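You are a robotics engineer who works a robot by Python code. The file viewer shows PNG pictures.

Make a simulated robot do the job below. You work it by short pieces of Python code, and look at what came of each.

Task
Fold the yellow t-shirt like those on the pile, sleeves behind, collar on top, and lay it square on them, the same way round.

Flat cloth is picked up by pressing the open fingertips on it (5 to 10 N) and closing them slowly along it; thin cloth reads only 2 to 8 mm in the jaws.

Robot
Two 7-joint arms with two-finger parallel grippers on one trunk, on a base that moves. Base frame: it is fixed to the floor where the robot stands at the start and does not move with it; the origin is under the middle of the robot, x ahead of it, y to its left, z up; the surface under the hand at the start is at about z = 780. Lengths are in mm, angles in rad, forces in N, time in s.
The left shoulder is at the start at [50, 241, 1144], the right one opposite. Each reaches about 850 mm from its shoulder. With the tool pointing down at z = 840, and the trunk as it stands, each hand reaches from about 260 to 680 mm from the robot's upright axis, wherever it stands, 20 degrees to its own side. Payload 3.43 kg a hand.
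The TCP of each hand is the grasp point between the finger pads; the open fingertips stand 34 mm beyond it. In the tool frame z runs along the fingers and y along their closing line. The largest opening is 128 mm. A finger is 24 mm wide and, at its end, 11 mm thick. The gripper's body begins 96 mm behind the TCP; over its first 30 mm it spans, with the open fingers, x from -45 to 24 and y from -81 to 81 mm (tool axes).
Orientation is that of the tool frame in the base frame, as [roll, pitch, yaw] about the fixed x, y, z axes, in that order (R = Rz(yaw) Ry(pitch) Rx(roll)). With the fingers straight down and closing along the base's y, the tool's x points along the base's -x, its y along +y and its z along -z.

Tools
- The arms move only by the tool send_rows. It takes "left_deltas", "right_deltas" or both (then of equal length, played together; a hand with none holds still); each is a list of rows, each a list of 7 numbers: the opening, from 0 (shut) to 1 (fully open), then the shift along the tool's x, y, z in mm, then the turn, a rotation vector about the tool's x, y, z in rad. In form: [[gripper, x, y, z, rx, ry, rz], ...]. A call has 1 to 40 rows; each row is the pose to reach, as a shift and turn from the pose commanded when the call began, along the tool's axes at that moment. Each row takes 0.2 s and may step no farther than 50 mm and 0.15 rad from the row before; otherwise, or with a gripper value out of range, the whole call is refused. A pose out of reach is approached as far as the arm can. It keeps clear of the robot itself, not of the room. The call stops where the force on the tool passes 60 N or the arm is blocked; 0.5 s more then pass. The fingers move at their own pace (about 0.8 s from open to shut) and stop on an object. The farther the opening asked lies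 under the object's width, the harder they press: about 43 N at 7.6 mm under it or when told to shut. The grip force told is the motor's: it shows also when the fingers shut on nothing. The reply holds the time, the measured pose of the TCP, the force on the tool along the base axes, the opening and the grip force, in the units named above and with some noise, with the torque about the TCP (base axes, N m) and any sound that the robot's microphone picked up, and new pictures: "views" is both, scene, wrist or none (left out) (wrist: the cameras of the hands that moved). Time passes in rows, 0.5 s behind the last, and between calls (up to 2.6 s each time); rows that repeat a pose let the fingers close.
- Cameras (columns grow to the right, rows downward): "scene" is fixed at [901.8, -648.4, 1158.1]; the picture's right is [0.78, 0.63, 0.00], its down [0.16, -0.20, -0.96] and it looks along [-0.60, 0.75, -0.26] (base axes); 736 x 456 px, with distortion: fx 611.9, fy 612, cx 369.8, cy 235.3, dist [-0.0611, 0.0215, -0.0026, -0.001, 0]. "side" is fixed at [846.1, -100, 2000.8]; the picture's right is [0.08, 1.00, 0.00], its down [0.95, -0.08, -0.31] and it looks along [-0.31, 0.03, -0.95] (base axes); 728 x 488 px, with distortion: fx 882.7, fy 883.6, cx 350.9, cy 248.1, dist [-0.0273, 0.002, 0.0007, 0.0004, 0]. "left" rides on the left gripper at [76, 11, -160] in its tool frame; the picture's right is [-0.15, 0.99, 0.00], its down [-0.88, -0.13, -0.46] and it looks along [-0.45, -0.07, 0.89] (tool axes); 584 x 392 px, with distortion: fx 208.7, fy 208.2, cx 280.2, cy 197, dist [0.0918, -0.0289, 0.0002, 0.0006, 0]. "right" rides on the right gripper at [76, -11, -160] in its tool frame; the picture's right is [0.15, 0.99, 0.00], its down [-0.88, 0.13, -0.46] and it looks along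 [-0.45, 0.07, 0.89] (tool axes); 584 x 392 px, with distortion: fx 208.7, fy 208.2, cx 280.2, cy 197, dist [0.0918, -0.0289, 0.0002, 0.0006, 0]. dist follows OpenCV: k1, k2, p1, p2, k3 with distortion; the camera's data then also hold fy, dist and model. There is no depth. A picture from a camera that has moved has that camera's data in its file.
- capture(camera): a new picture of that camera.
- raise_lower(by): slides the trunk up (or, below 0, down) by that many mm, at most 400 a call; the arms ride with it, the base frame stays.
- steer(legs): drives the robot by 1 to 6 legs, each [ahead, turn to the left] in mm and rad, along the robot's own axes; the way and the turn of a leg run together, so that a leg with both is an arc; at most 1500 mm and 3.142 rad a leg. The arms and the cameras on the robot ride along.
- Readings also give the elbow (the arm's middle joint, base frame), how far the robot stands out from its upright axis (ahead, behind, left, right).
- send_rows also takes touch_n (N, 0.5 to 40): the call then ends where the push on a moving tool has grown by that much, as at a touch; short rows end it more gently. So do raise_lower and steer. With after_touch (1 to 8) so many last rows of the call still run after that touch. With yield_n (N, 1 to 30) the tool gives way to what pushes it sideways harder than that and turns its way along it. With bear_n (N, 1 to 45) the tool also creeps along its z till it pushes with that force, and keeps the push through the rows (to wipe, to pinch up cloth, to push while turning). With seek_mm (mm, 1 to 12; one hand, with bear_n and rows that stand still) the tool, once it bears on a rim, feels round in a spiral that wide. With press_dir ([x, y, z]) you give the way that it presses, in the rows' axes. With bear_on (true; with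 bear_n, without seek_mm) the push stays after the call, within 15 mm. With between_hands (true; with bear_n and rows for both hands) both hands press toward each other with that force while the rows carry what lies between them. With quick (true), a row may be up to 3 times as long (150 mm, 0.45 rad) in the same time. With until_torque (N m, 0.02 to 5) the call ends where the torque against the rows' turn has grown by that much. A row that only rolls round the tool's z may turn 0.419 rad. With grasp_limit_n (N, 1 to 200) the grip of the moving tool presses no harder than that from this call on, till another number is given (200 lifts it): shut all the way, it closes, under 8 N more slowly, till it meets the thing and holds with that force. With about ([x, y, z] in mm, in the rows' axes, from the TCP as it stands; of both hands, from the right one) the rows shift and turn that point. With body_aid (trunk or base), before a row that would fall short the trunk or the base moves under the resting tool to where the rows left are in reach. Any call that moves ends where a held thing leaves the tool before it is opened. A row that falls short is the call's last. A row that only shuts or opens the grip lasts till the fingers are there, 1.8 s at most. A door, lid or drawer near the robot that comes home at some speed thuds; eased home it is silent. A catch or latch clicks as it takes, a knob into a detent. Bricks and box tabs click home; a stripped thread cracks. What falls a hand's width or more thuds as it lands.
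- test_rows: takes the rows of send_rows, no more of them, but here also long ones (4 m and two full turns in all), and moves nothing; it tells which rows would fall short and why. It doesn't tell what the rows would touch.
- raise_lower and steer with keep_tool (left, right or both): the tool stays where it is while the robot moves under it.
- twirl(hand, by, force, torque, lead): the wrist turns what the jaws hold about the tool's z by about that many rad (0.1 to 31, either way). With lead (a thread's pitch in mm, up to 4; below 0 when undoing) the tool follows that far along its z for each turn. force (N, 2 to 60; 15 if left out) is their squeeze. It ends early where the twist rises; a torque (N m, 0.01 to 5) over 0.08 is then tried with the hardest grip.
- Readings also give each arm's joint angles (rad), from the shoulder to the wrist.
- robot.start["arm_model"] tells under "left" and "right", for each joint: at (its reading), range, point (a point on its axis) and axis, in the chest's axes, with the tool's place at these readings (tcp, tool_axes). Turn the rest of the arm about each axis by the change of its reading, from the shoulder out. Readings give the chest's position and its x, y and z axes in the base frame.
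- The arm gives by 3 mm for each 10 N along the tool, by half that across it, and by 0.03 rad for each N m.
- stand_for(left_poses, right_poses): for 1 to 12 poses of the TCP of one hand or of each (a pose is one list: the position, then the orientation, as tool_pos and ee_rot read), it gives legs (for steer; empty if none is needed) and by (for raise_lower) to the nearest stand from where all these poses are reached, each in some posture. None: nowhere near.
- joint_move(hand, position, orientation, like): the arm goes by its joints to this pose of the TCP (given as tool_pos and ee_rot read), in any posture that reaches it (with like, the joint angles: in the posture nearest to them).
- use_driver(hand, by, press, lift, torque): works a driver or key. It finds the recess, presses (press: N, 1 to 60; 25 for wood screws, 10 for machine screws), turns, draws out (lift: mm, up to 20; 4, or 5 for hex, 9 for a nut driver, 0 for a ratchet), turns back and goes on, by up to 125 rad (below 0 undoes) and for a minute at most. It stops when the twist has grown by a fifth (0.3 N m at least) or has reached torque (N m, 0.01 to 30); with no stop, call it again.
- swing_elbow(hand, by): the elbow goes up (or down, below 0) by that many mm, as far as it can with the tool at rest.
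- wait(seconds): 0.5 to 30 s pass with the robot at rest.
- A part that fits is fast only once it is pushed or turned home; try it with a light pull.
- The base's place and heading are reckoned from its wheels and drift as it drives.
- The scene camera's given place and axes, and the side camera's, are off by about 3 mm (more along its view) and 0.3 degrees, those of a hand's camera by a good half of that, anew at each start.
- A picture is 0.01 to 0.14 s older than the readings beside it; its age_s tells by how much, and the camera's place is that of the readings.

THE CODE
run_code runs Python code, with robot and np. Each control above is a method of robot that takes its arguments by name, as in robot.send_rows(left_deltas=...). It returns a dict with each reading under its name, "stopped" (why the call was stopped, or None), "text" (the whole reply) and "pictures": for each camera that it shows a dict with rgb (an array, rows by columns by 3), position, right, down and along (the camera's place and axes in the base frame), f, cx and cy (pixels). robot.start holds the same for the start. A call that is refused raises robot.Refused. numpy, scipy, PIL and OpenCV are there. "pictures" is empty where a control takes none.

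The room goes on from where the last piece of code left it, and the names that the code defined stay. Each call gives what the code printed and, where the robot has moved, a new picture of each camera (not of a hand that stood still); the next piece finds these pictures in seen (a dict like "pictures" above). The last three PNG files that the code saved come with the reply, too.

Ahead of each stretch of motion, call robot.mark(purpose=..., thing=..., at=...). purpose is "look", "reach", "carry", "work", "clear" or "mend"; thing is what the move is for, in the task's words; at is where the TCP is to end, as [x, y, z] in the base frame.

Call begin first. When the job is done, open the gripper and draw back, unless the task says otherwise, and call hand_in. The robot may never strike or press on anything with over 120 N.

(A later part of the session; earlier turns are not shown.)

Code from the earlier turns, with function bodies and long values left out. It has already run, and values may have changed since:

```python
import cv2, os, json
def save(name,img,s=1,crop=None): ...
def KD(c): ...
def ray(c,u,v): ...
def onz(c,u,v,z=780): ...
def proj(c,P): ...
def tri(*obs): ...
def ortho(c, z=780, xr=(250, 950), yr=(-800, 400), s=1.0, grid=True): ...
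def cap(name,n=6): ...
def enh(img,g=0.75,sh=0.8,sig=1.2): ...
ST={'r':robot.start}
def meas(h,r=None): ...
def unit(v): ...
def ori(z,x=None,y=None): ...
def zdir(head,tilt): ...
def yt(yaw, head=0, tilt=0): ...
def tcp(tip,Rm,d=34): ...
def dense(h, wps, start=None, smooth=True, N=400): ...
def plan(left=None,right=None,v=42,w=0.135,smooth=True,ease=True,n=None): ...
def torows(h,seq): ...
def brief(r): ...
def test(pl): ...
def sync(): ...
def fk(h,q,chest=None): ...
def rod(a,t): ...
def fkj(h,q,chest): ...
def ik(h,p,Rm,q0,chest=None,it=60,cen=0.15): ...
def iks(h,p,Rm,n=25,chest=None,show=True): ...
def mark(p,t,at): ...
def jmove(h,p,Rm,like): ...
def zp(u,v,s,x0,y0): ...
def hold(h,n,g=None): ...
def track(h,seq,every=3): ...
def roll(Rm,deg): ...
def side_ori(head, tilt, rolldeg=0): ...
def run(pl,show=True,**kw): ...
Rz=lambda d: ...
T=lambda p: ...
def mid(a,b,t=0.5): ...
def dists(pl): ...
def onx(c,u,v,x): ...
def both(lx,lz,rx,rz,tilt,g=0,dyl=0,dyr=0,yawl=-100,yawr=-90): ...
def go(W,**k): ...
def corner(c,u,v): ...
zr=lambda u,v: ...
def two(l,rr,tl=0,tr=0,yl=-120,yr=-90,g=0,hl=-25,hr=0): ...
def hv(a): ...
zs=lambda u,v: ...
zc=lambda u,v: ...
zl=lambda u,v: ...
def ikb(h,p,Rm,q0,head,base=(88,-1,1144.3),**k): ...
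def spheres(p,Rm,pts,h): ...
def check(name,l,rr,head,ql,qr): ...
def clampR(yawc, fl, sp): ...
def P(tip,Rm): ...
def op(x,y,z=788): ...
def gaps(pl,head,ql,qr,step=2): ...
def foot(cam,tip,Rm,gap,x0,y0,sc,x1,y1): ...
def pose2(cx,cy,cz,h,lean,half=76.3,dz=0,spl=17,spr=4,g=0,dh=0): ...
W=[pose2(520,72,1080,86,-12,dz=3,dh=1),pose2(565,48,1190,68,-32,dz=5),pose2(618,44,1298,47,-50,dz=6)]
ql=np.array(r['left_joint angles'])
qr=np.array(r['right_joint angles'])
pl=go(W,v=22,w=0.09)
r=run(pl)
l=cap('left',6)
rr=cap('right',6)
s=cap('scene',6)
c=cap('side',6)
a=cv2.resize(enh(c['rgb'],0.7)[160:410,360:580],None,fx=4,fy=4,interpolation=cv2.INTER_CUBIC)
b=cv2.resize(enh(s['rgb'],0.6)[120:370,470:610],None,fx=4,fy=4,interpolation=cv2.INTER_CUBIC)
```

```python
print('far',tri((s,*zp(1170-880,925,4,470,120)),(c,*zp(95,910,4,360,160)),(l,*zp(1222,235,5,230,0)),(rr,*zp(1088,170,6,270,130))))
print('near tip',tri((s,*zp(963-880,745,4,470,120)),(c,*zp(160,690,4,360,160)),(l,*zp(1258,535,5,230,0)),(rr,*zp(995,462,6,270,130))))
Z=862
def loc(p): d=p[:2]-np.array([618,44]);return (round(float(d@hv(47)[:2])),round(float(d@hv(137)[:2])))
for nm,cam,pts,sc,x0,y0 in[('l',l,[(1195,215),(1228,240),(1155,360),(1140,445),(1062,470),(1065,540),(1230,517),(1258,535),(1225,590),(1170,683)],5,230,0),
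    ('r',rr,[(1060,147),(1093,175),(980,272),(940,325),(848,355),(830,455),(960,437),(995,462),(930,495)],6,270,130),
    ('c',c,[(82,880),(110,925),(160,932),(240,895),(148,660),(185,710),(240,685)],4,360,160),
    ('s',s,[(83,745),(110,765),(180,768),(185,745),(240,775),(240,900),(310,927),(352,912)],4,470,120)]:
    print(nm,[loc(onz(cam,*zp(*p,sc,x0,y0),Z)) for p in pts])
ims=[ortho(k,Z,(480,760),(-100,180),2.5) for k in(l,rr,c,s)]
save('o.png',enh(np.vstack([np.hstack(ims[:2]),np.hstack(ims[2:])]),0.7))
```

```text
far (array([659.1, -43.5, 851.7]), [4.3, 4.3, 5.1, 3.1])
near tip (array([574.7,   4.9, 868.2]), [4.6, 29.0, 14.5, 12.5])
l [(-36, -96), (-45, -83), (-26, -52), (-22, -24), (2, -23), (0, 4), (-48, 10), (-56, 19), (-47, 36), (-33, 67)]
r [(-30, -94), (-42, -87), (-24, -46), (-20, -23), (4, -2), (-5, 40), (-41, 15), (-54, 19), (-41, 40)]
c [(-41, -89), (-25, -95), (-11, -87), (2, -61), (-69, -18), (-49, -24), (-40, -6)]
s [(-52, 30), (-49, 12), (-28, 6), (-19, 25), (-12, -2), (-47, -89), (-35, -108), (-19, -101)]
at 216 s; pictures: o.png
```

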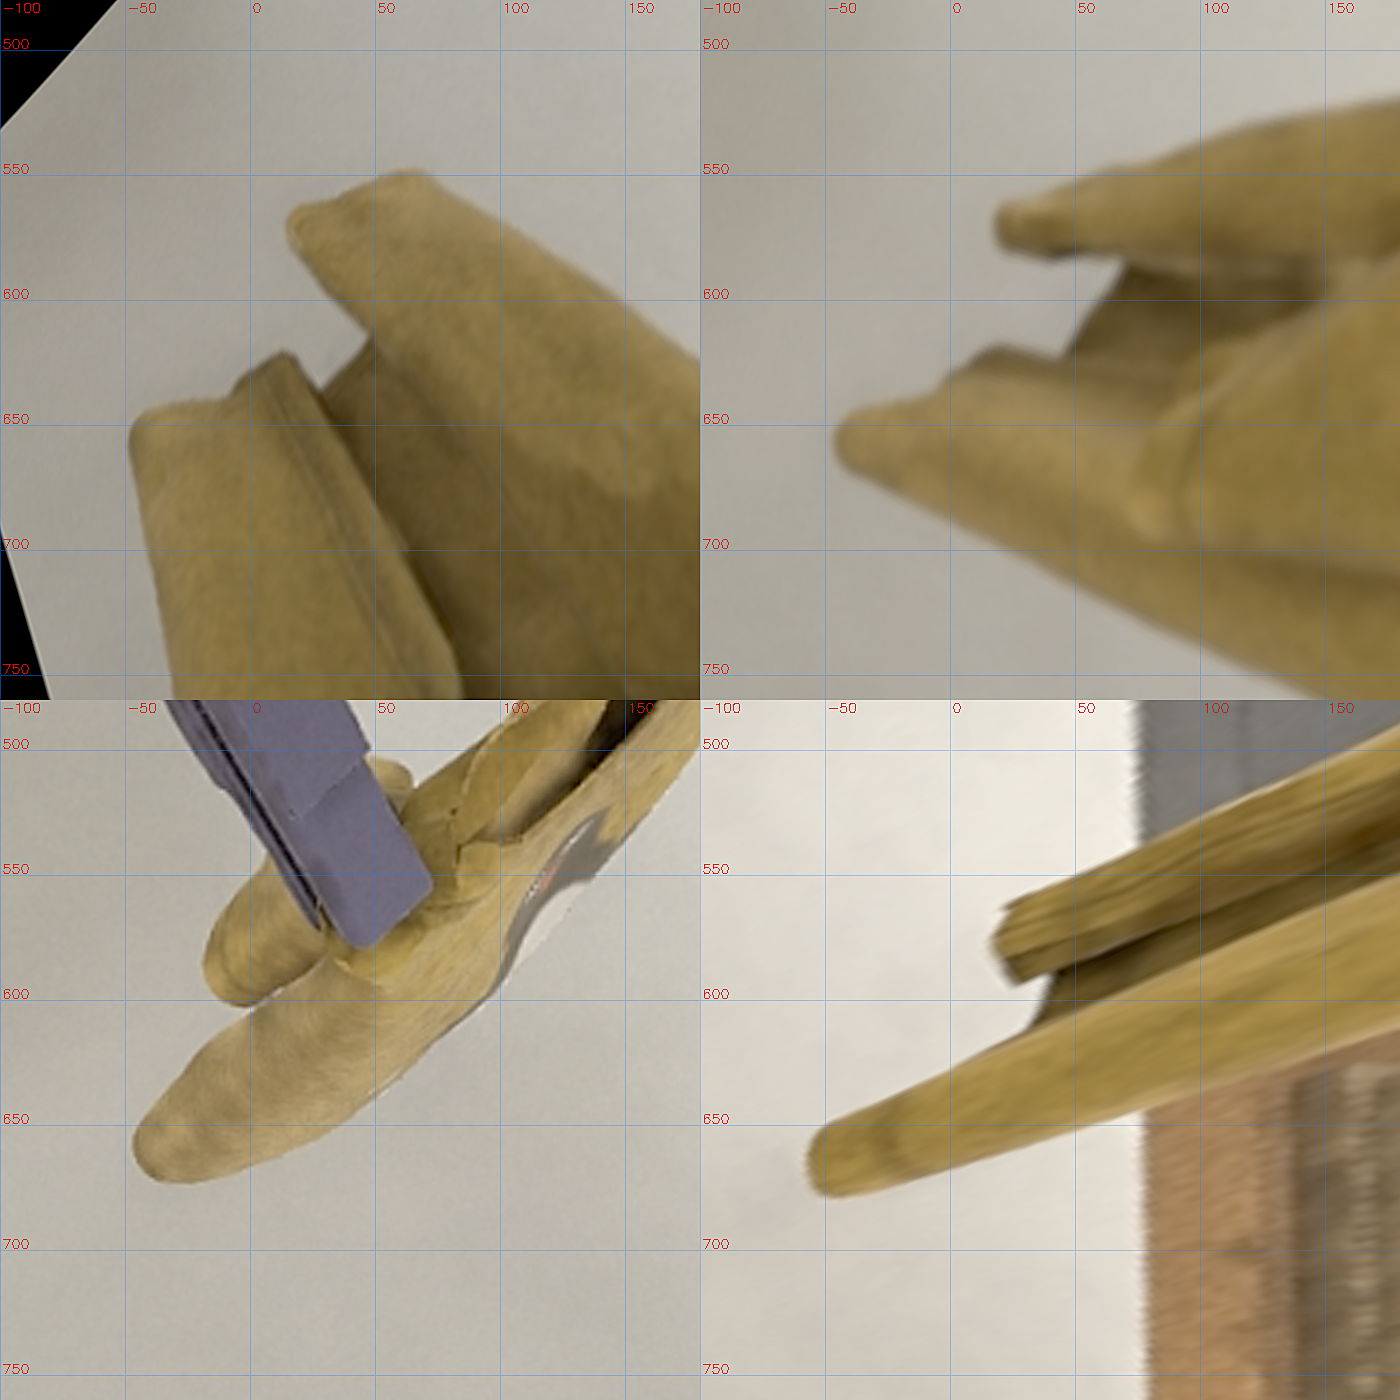

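```python
save('o.png',enh(ortho(c,812,(430,760),(-500,-200),4),0.7))
save('o2.png',enh(ortho(c,785,(430,760),(-500,-200),4),0.6))
save('s.png',enh(s['rgb'],0.7),5,(210,390,430,456))
```

```text
at 216 s; pictures: o.png, o2.png, s.png
```

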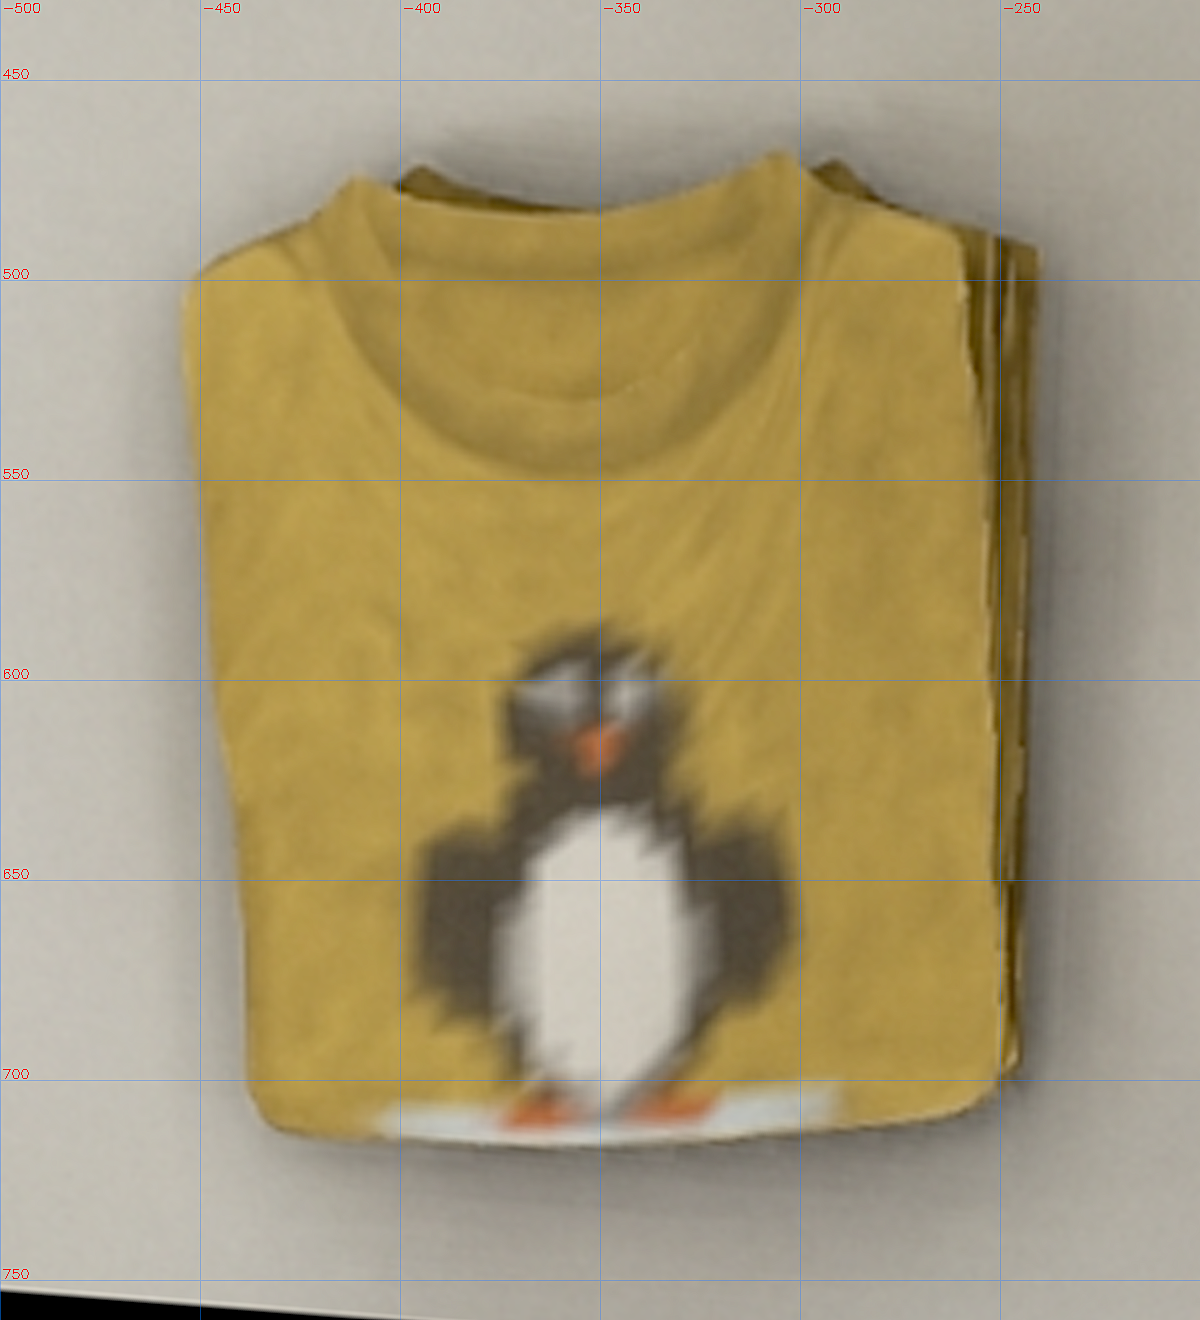

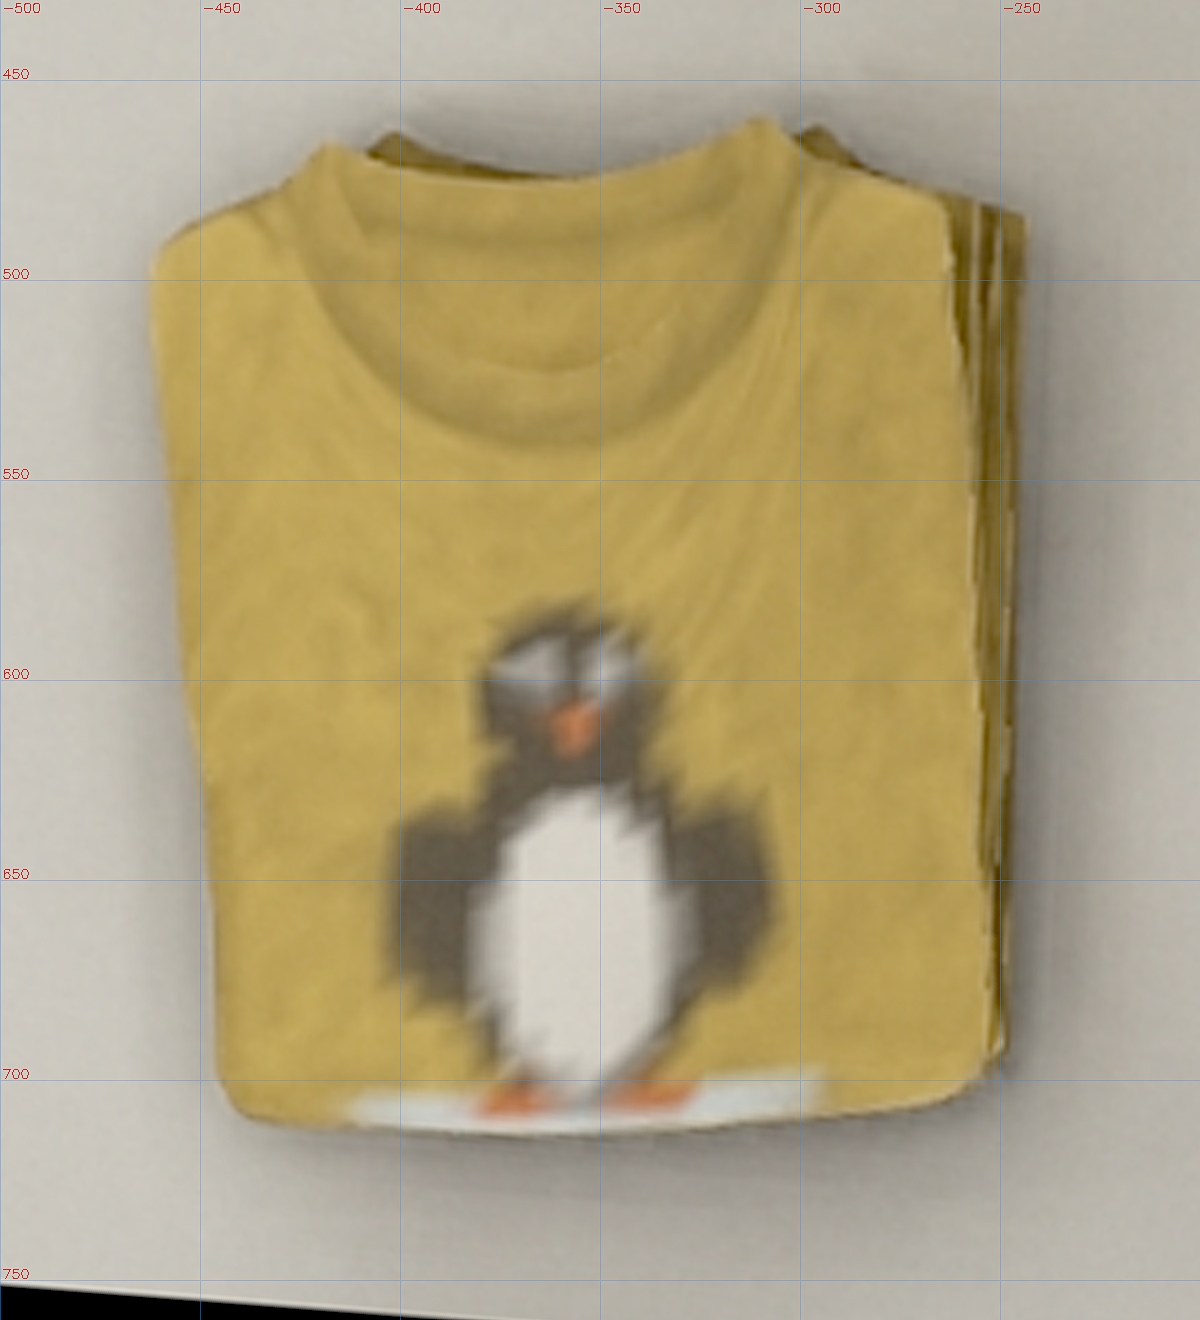

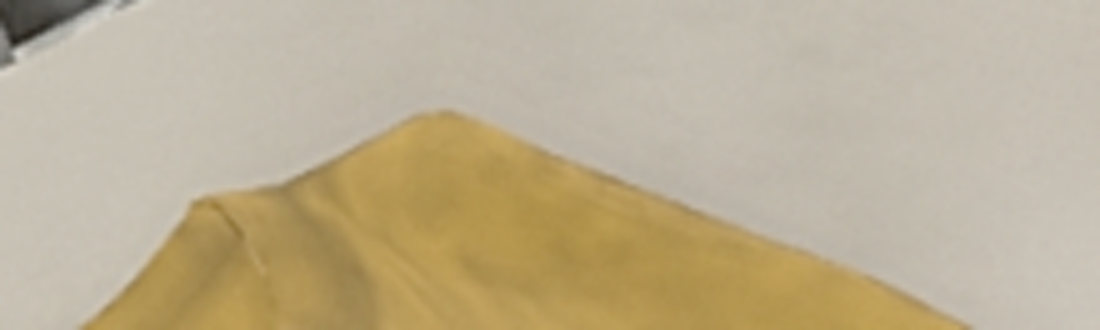

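```python
mark('carry','yellow t-shirt',[470,-268,1316])
r=robot.steer(legs=[[0,-0.787]]);ST['r']=r;sync()
print(brief(r));print([x for x in r['text'].split('\n') if x.startswith(('robot x','chest','stopped','sound'))])
l=cap('left',4);rr=cap('right',4);s=cap('scene',4);c=cap('side',4)
save('s.png',enh(s['rgb'],0.8),2);save('c.png',enh(c['rgb'],0.8),3,(0,120,330,488))
```

```text
t=219.4 stopped=None
 left tcp [ 463. -264. 1316.] tip [ 488. -273. 1295.] F [0.7, -0.3, 1.3] gap 3.8 gf 14.4 q [2.457, -0.147, -1.436, 1.246, -1.637, 1.693, 0.059]
 right tcp [ 465. -424. 1323.] tip [ 491. -426. 1301.] F [-1.6, 1.8, 0.9] gap 3.5 gf 43.4 q [2.288, 0.977, -1.363, 1.674, -1.47, 1.532, 2.018]
['robot x, y, heading: [84.9, -1.3, -0.357]', 'chest position: [88.3, -0.5, 1143.1]', 'chest axes: [[0.9347, -0.3555, -0.0002], [0.3555, 0.9347, -0.0003], [0.0003, 0.0002, 1.0]]']
at 223 s; pictures: scene, right, left, side, s.png, c.png
```

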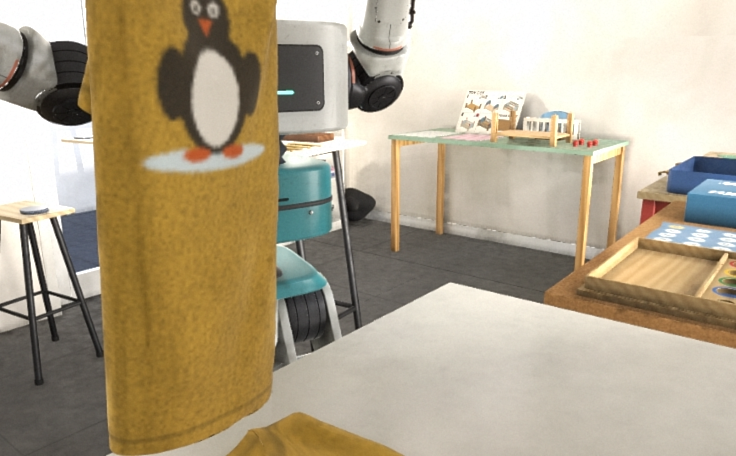

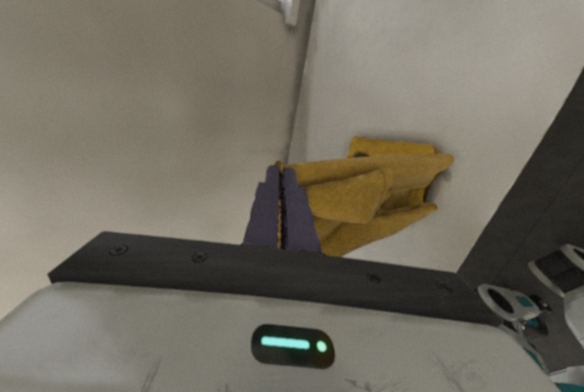

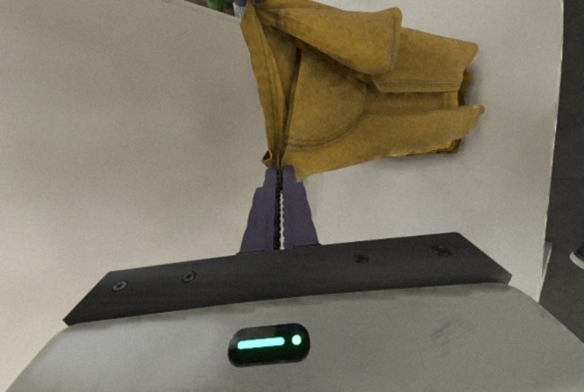

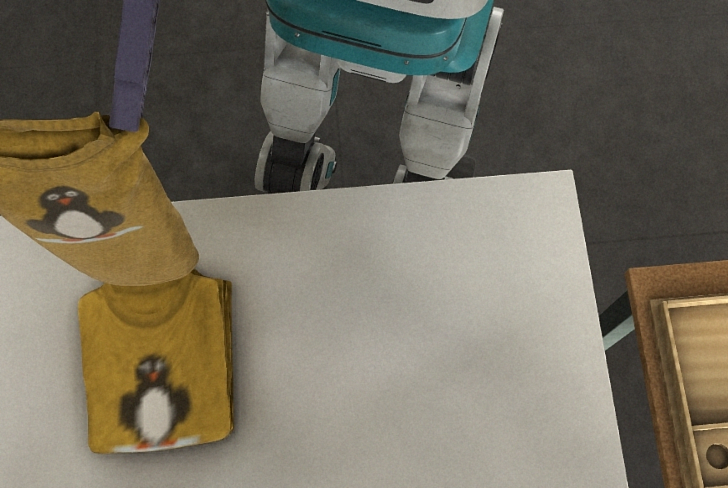

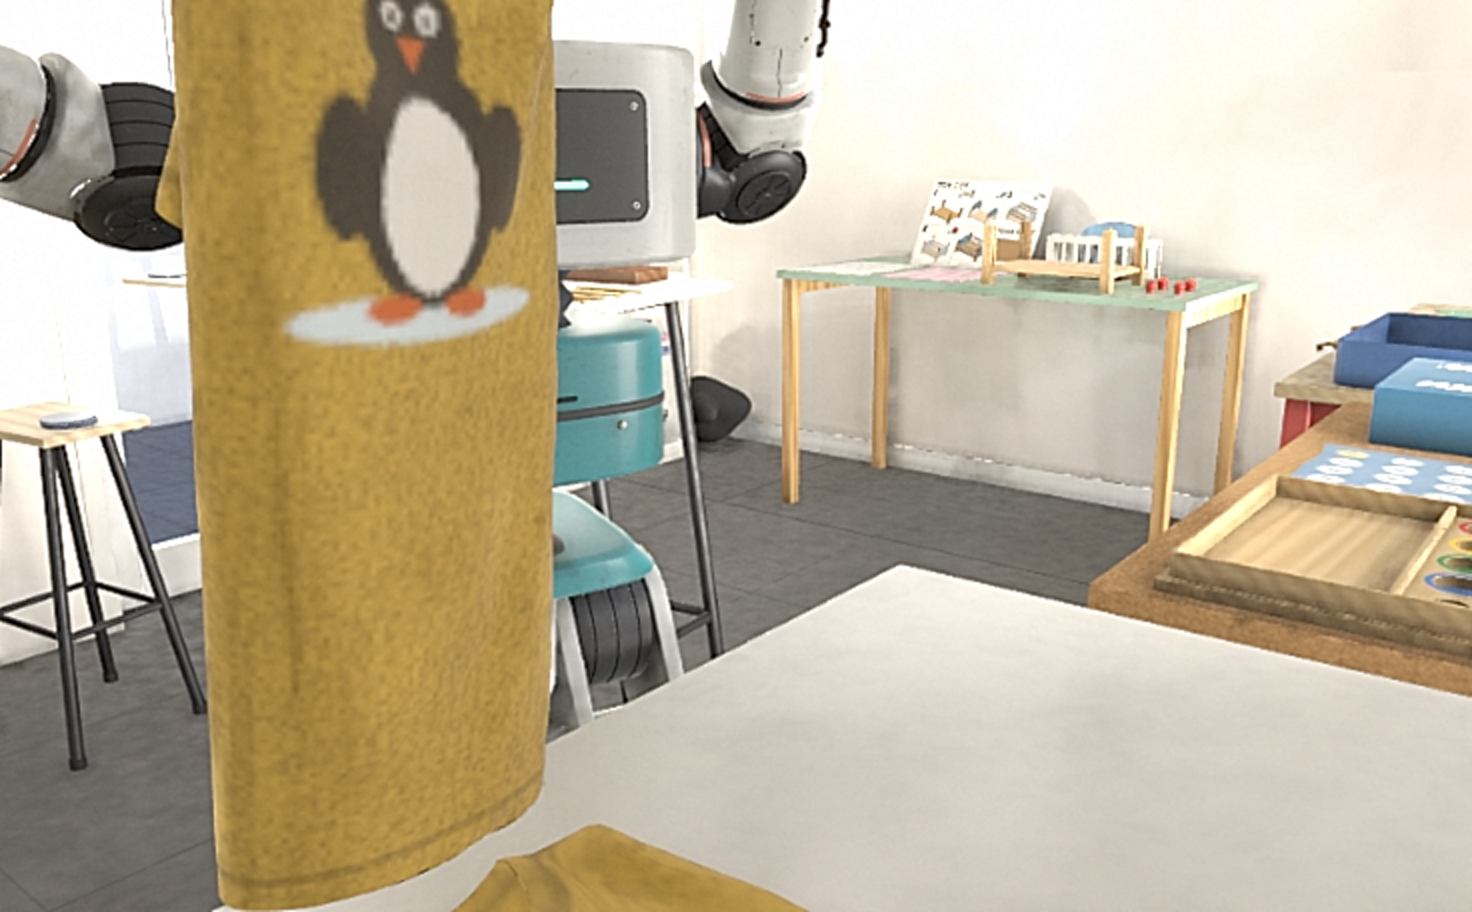

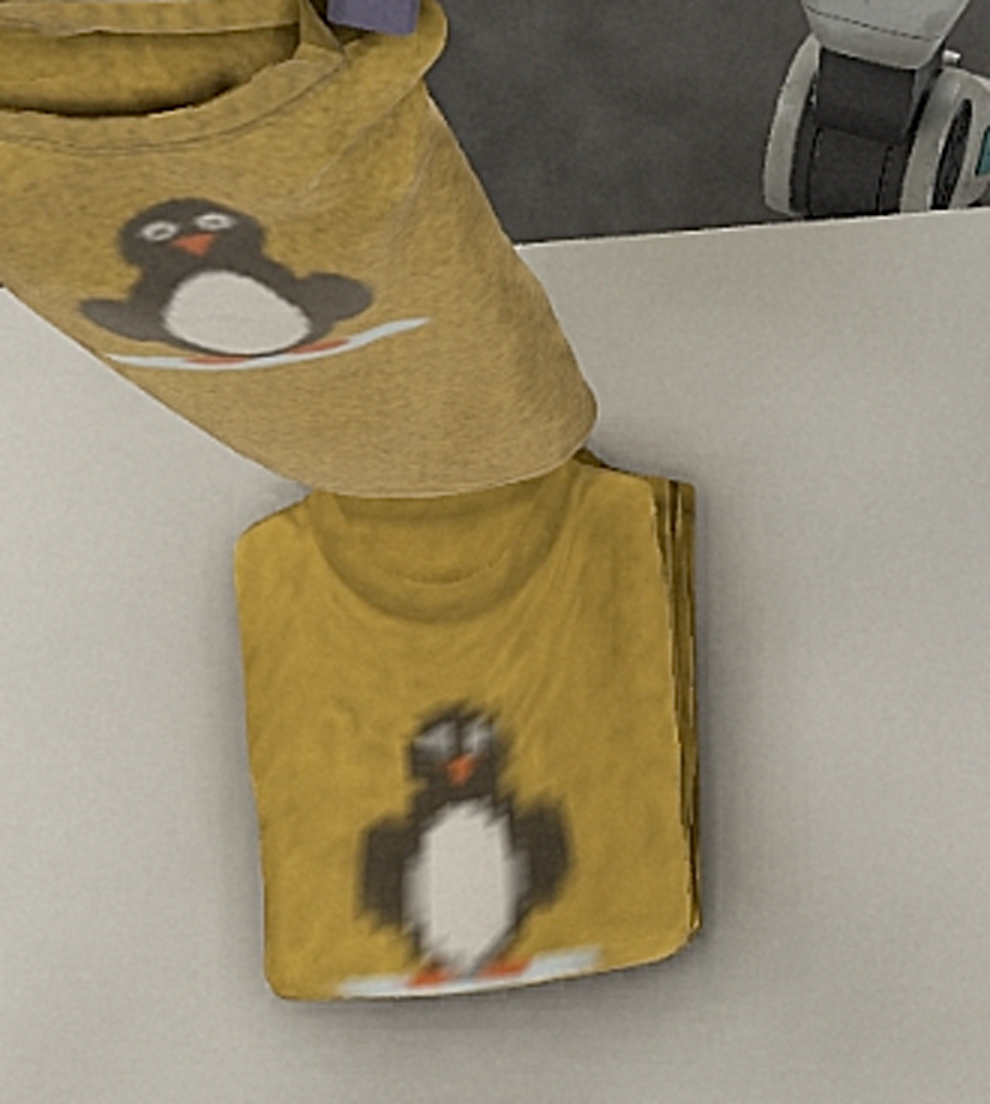

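```python
print('beak tip',tri((s,*zp(413,75,2,0,0)),(c,*zp(197,257,3,0,120))))
print('floe L',tri((s,*zp(530,294,2,0,0)),(c,*zp(430,320,3,0,120))),'floe R',tri((s,*zp(284,328,2,0,0)),(c,*zp(107,355,3,0,120))))
print('belly bottom',tri((s,*zp(432,292,2,0,0)),(c,*zp(252,353,3,0,120))))
# hem curve: match side and scene
hs=[(222,900),(270,910),(330,904),(400,880),(470,846),(520,818),(540,797)]
hc=[(300,482),(340,495),(400,497),(470,490),(540,473),(580,450),(596,415)]
for z in(855,860,865,870):
    print(z,'scene',[tuple(onz(s,*zp(*p,2,0,0),z)[:2].round()) for p in hs]);print('    side ',[tuple(onz(c,*zp(*p,3,0,120),z)[:2].round()) for p in hc])
pL,RLm=meas('left');tipL=pL+34*RLm[:,2]
pts=np.array([tipL+RLm@[a,-13,0] for a in(-12,12)]+[tipL+RLm@[a,13,0] for a in(-12,12)])
im=cv2.resize(c['rgb'][60:170,80:190],None,fx=8,fy=8,interpolation=cv2.INTER_CUBIC).copy()
for u in (proj(c,pts)-[80,60]+.5)*8-.5: cv2.circle(im,tuple(u.round().astype(int)),4,(255,0,0),-1)
save('c.png',im)
save('l.png',enh(ortho(l,780,(300,800),(-600,300),1.5),0.8))
```

```text
beak tip (array([ 511.3, -357.2, 1181.9]), [1.1, 1.1])
floe L (array([ 506.8, -299.8, 1094.8]), [0.5, 0.5]) floe R (array([ 510.3, -417.5, 1094.5]), [0.2, 0.2])
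belly bottom (array([ 518.3, -360.9, 1102.9]), [2.0, 2.0])
855 scene [(np.float64(462.0), np.float64(-444.0)), (np.float64(484.0), np.float64(-435.0)), (np.float64(499.0), np.float64(-417.0)), (np.float64(507.0), np.float64(-388.0)), (np.float64(509.0), np.float64(-352.0)), (np.float64(508.0), np.float64(-322.0)), (np.float64(501.0), np.float64(-303.0))]
    side  [(np.float64(489.0), np.float64(-412.0)), (np.float64(497.0), np.float64(-394.0)), (np.float64(500.0), np.float64(-367.0)), (np.float64(499.0), np.float64(-336.0)), (np.float64(494.0), np.float64(-304.0)), (np.float64(485.0), np.float64(-286.0)), (np.float64(469.0), np.float64(-278.0))]
860 scene [(np.float64(469.0), np.float64(-448.0)), (np.float64(490.0), np.float64(-439.0)), (np.float64(505.0), np.float64(-421.0)), (np.float64(513.0), np.float64(-392.0)), (np.float64(515.0), np.float64(-357.0)), (np.float64(515.0), np.float64(-327.0)), (np.float64(508.0), np.float64(-309.0))]
    side  [(np.float64(491.0), np.float64(-411.0)), (np.float64(498.0), np.float64(-393.0)), (np.float64(502.0), np.float64(-366.0)), (np.float64(501.0), np.float64(-335.0)), (np.float64(495.0), np.float64(-303.0)), (np.float64(486.0), np.float64(-285.0)), (np.float64(470.0), np.float64(-277.0))]
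865 scene [(np.float64(477.0), np.float64(-451.0)), (np.float64(497.0), np.float64(-442.0)), (np.float64(512.0), np.float64(-424.0)), (np.float64(520.0), np.float64(-396.0)), (np.float64(522.0), np.float64(-362.0)), (np.float64(521.0), np.float64(-333.0)), (np.float64(515.0), np.float64(-314.0))]
    side  [(np.float64(493.0), np.float64(-410.0)), (np.float64(500.0), np.float64(-392.0)), (np.float64(503.0), np.float64(-365.0)), (np.float64(502.0), np.float64(-334.0)), (np.float64(497.0), np.float64(-302.0)), (np.float64(488.0), np.float64(-284.0)), (np.float64(472.0), np.float64(-277.0))]
870 scene [(np.float64(484.0), np.float64(-454.0)), (np.float64(504.0), np.float64(-446.0)), (np.float64(519.0), np.float64(-428.0)), (np.float64(526.0), np.float64(-401.0)), (np.float64(528.0), np.float64(-366.0)), (np.float64(528.0), np.float64(-338.0)), (np.float64(521.0), np.float64(-320.0))]
    side  [(np.float64(494.0), np.float64(-408.0)), (np.float64(502.0), np.float64(-390.0)), (np.float64(505.0), np.float64(-364.0)), (np.float64(504.0), np.float64(-333.0)), (np.float64(499.0), np.float64(-301.0)), (np.float64(489.0), np.float64(-283.0)), (np.float64(473.0), np.float64(-276.0))]
at 223 s; pictures: c.png, l.png
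```

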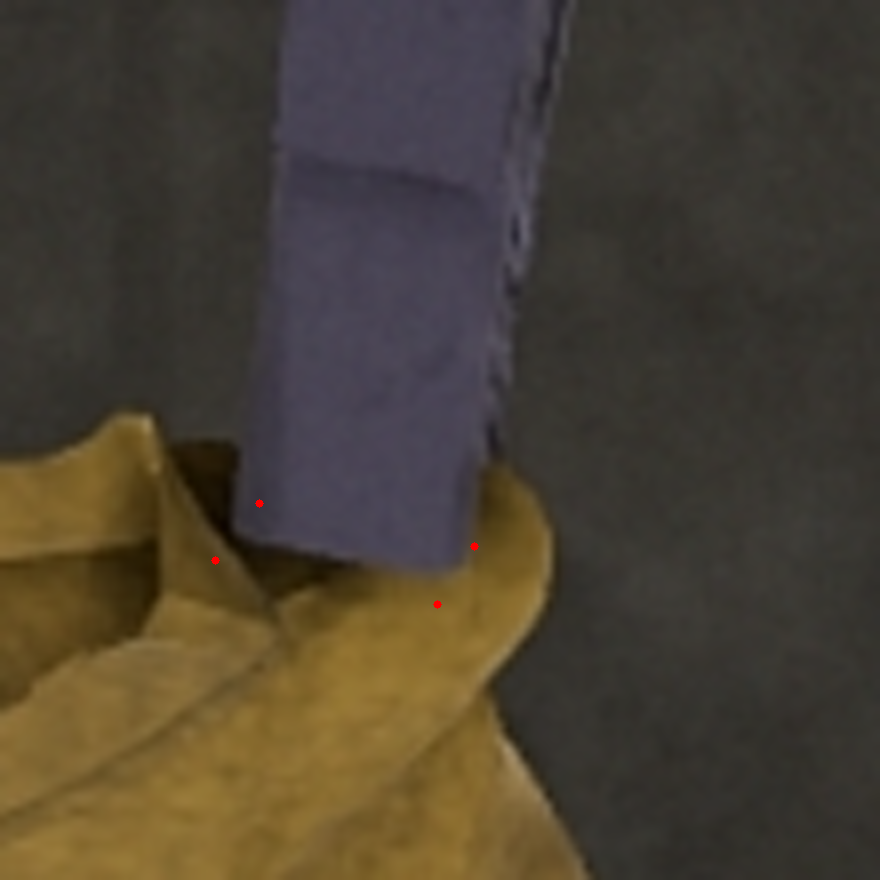

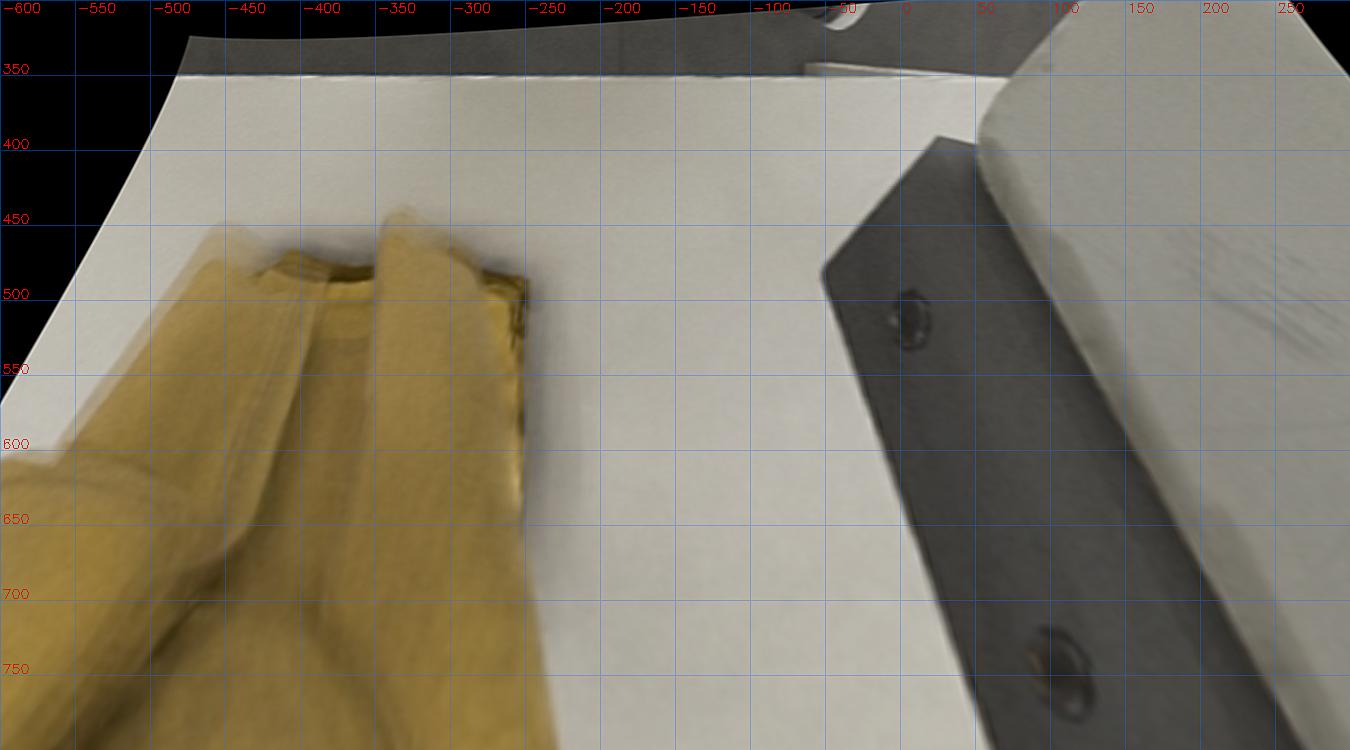

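```python
l=cap('left',4);rr=cap('right',4);s=cap('scene',4);c=cap('side',4)
save('s.png',enh(s['rgb'],0.8),2,(0,0,400,456));save('c.png',enh(c['rgb'],0.8),3,(0,120,330,488));save('l.png',enh(l['rgb'],0.6),4,(230,0,520,200))
ql=np.array(r['left_joint angles']);qr=np.array(r['right_joint angles'])
for ln in(-30,-45,-55):
    a,b=pose2(521,-352,852,2,ln)
    print(ln);check('end',a[:2],b[:2],-20.8,np.array([1.9,0,-1.5,1.9,-2.0,1.6,0.6]),np.array([1.6,1.0,-1.5,2.3,-2.0,1.2,2.0]))
    print(robot.test_rows(left_deltas=torows('left',[pose2(740,-345,1050,2,-45)[0],pose2(620,-349,1000,2,-45)[0],a]),right_deltas=torows('right',[pose2(740,-345,1050,2,-45)[1],pose2(620,-349,1000,2,-45)[1],b]))['text'])
```

```text
-30
end gap 43 
   L [ 1.65 -0.05 -1.87  1.64 -2.13  1.29  0.6 ] 0.0 elb [ 496.   64. 1164.] 
   R [ 1.25  1.03 -1.37  1.91 -2.07  1.13  2.14] 0.0 elb [ 117. -543. 1093.]
every row is in reach
-45
end gap 43 
   L [ 1.67 -0.19 -2.    1.67 -2.32  1.43  0.78] 0.0 elb [ 474.   28. 1165.] 
   R [ 0.81  1.13 -1.03  2.07 -2.4   0.92  2.22] 0.0 elb [  59. -540. 1050.]
every row is in reach
-55
end gap 43 
   L [ 1.64 -0.29 -2.09  1.65 -2.43  1.56  0.85] 0.0 elb [ 456.    5. 1154.] 
   R [ 0.22  0.95 -0.43  2.11 -2.58  0.86  2.02] 0.0 elb [  15. -496.  966.]
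every row is in reach
at 223 s; pictures: scene, side, s.png, c.png, l.png
```

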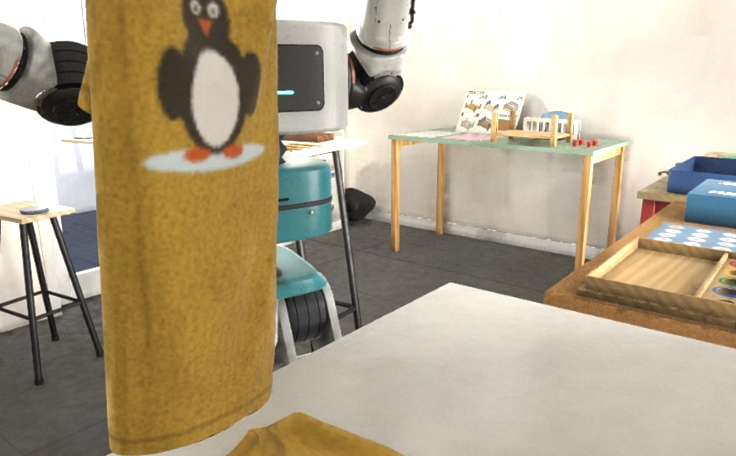

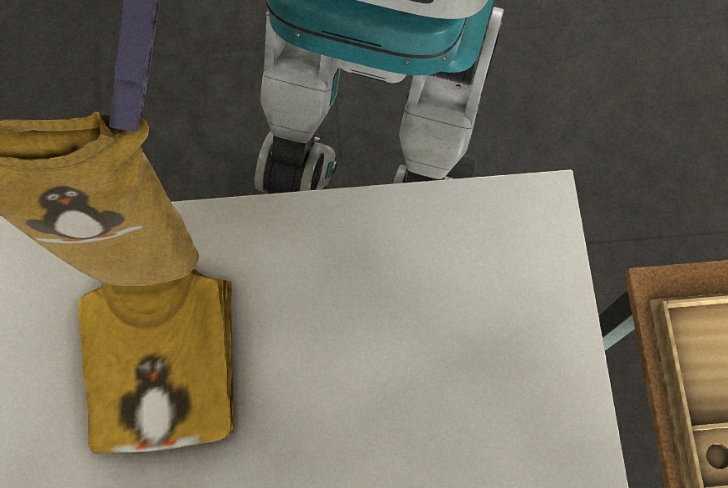

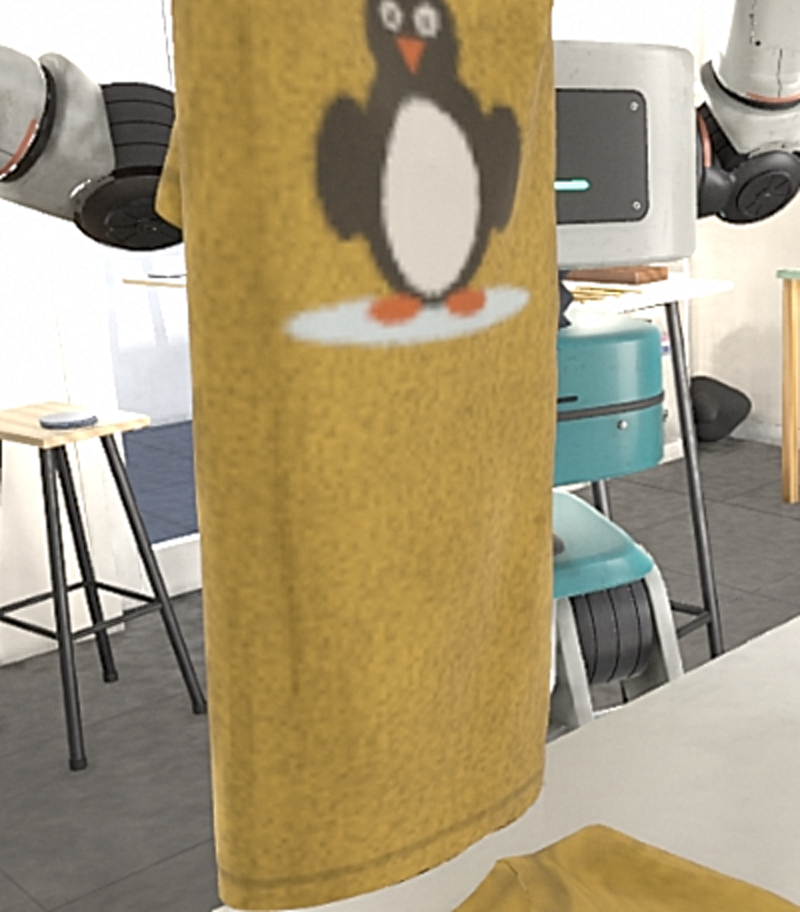

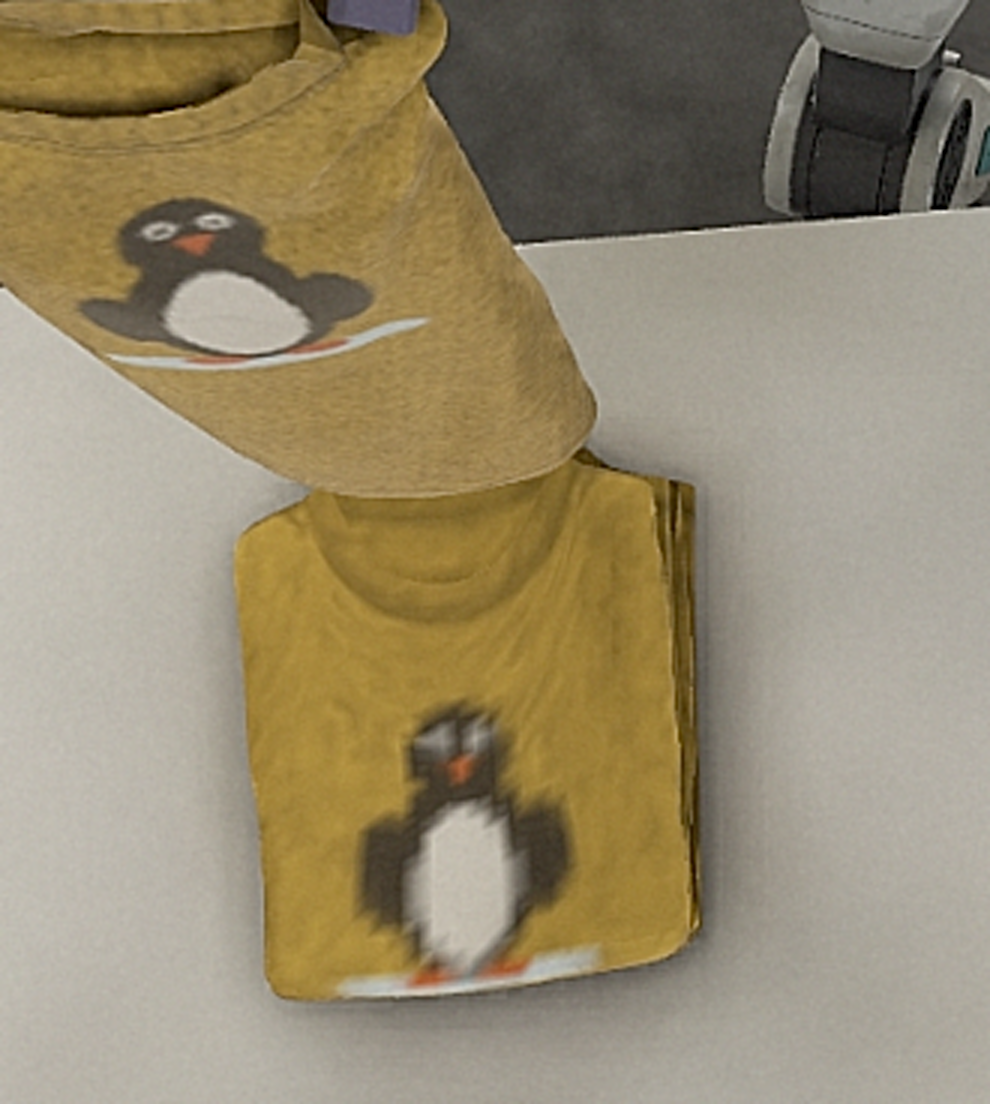

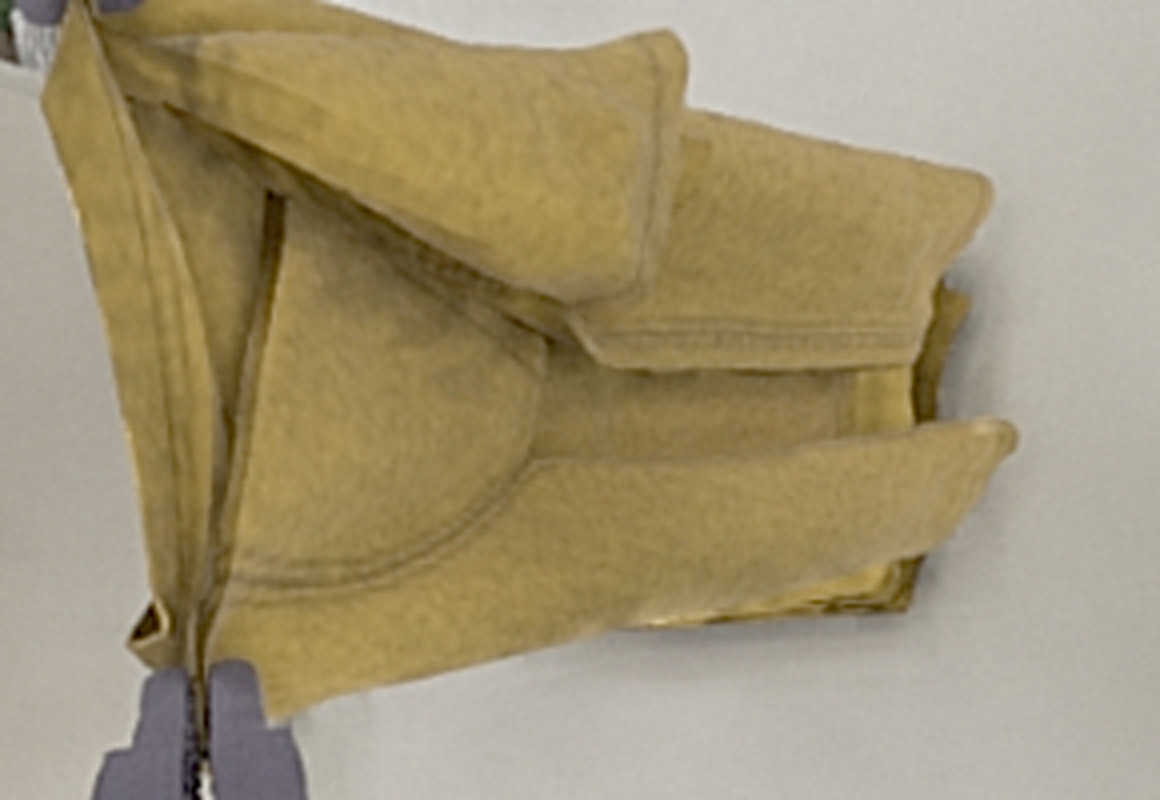

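```python
W=[pose2(486,-344,1276,2,-49,dz=6),pose2(503,-343,1262,2,-47,dz=6),pose2(548,-342,1250,2,-44,dz=6),pose2(598,-341,1206,2,-42,dz=6),pose2(642,-340,1162,2,-40,dz=6)]
pl=go(W,v=13,w=0.09);t=test(pl);dists(pl)
if 'every row' in t['text']:
    mark('work','yellow t-shirt (lay its lower half on the pile)',W[-1][0][0])
    r=run(pl)
    l=cap('left',4);rr=cap('right',4);s=cap('scene',4);c=cap('side',4)
    save('s.png',enh(s['rgb'],0.8),2);save('c.png',enh(c['rgb'],0.8),3,(0,120,330,488));save('l.png',enh(l['rgb'],0.6),4,(260,0,584,240))
```

```text
18 rows: every row is in reach
[153, 153, 153, 153, 153, 153, 153, 153, 153, 153, 153, 153, 153, 153, 153, 153, 153, 153]
t=227.0 stopped=None
 left tcp [ 618. -255. 1184.] tip [ 639. -264. 1159.] F [1.1, 0.9, 2.3] gap 3.8 gf 15.2 q [2.112, 0.04, -1.604, 1.265, -1.749, 1.44, -0.037]
 right tcp [ 622. -414. 1191.] tip [ 644. -416. 1165.] F [-1.9, 1.6, 0.3] gap 3.5 gf 43.0 q [2.007, 0.653, -1.517, 1.332, -1.588, 1.312, 1.922]
at 227 s; pictures: scene, right, left, side, s.png, c.png, l.png
```

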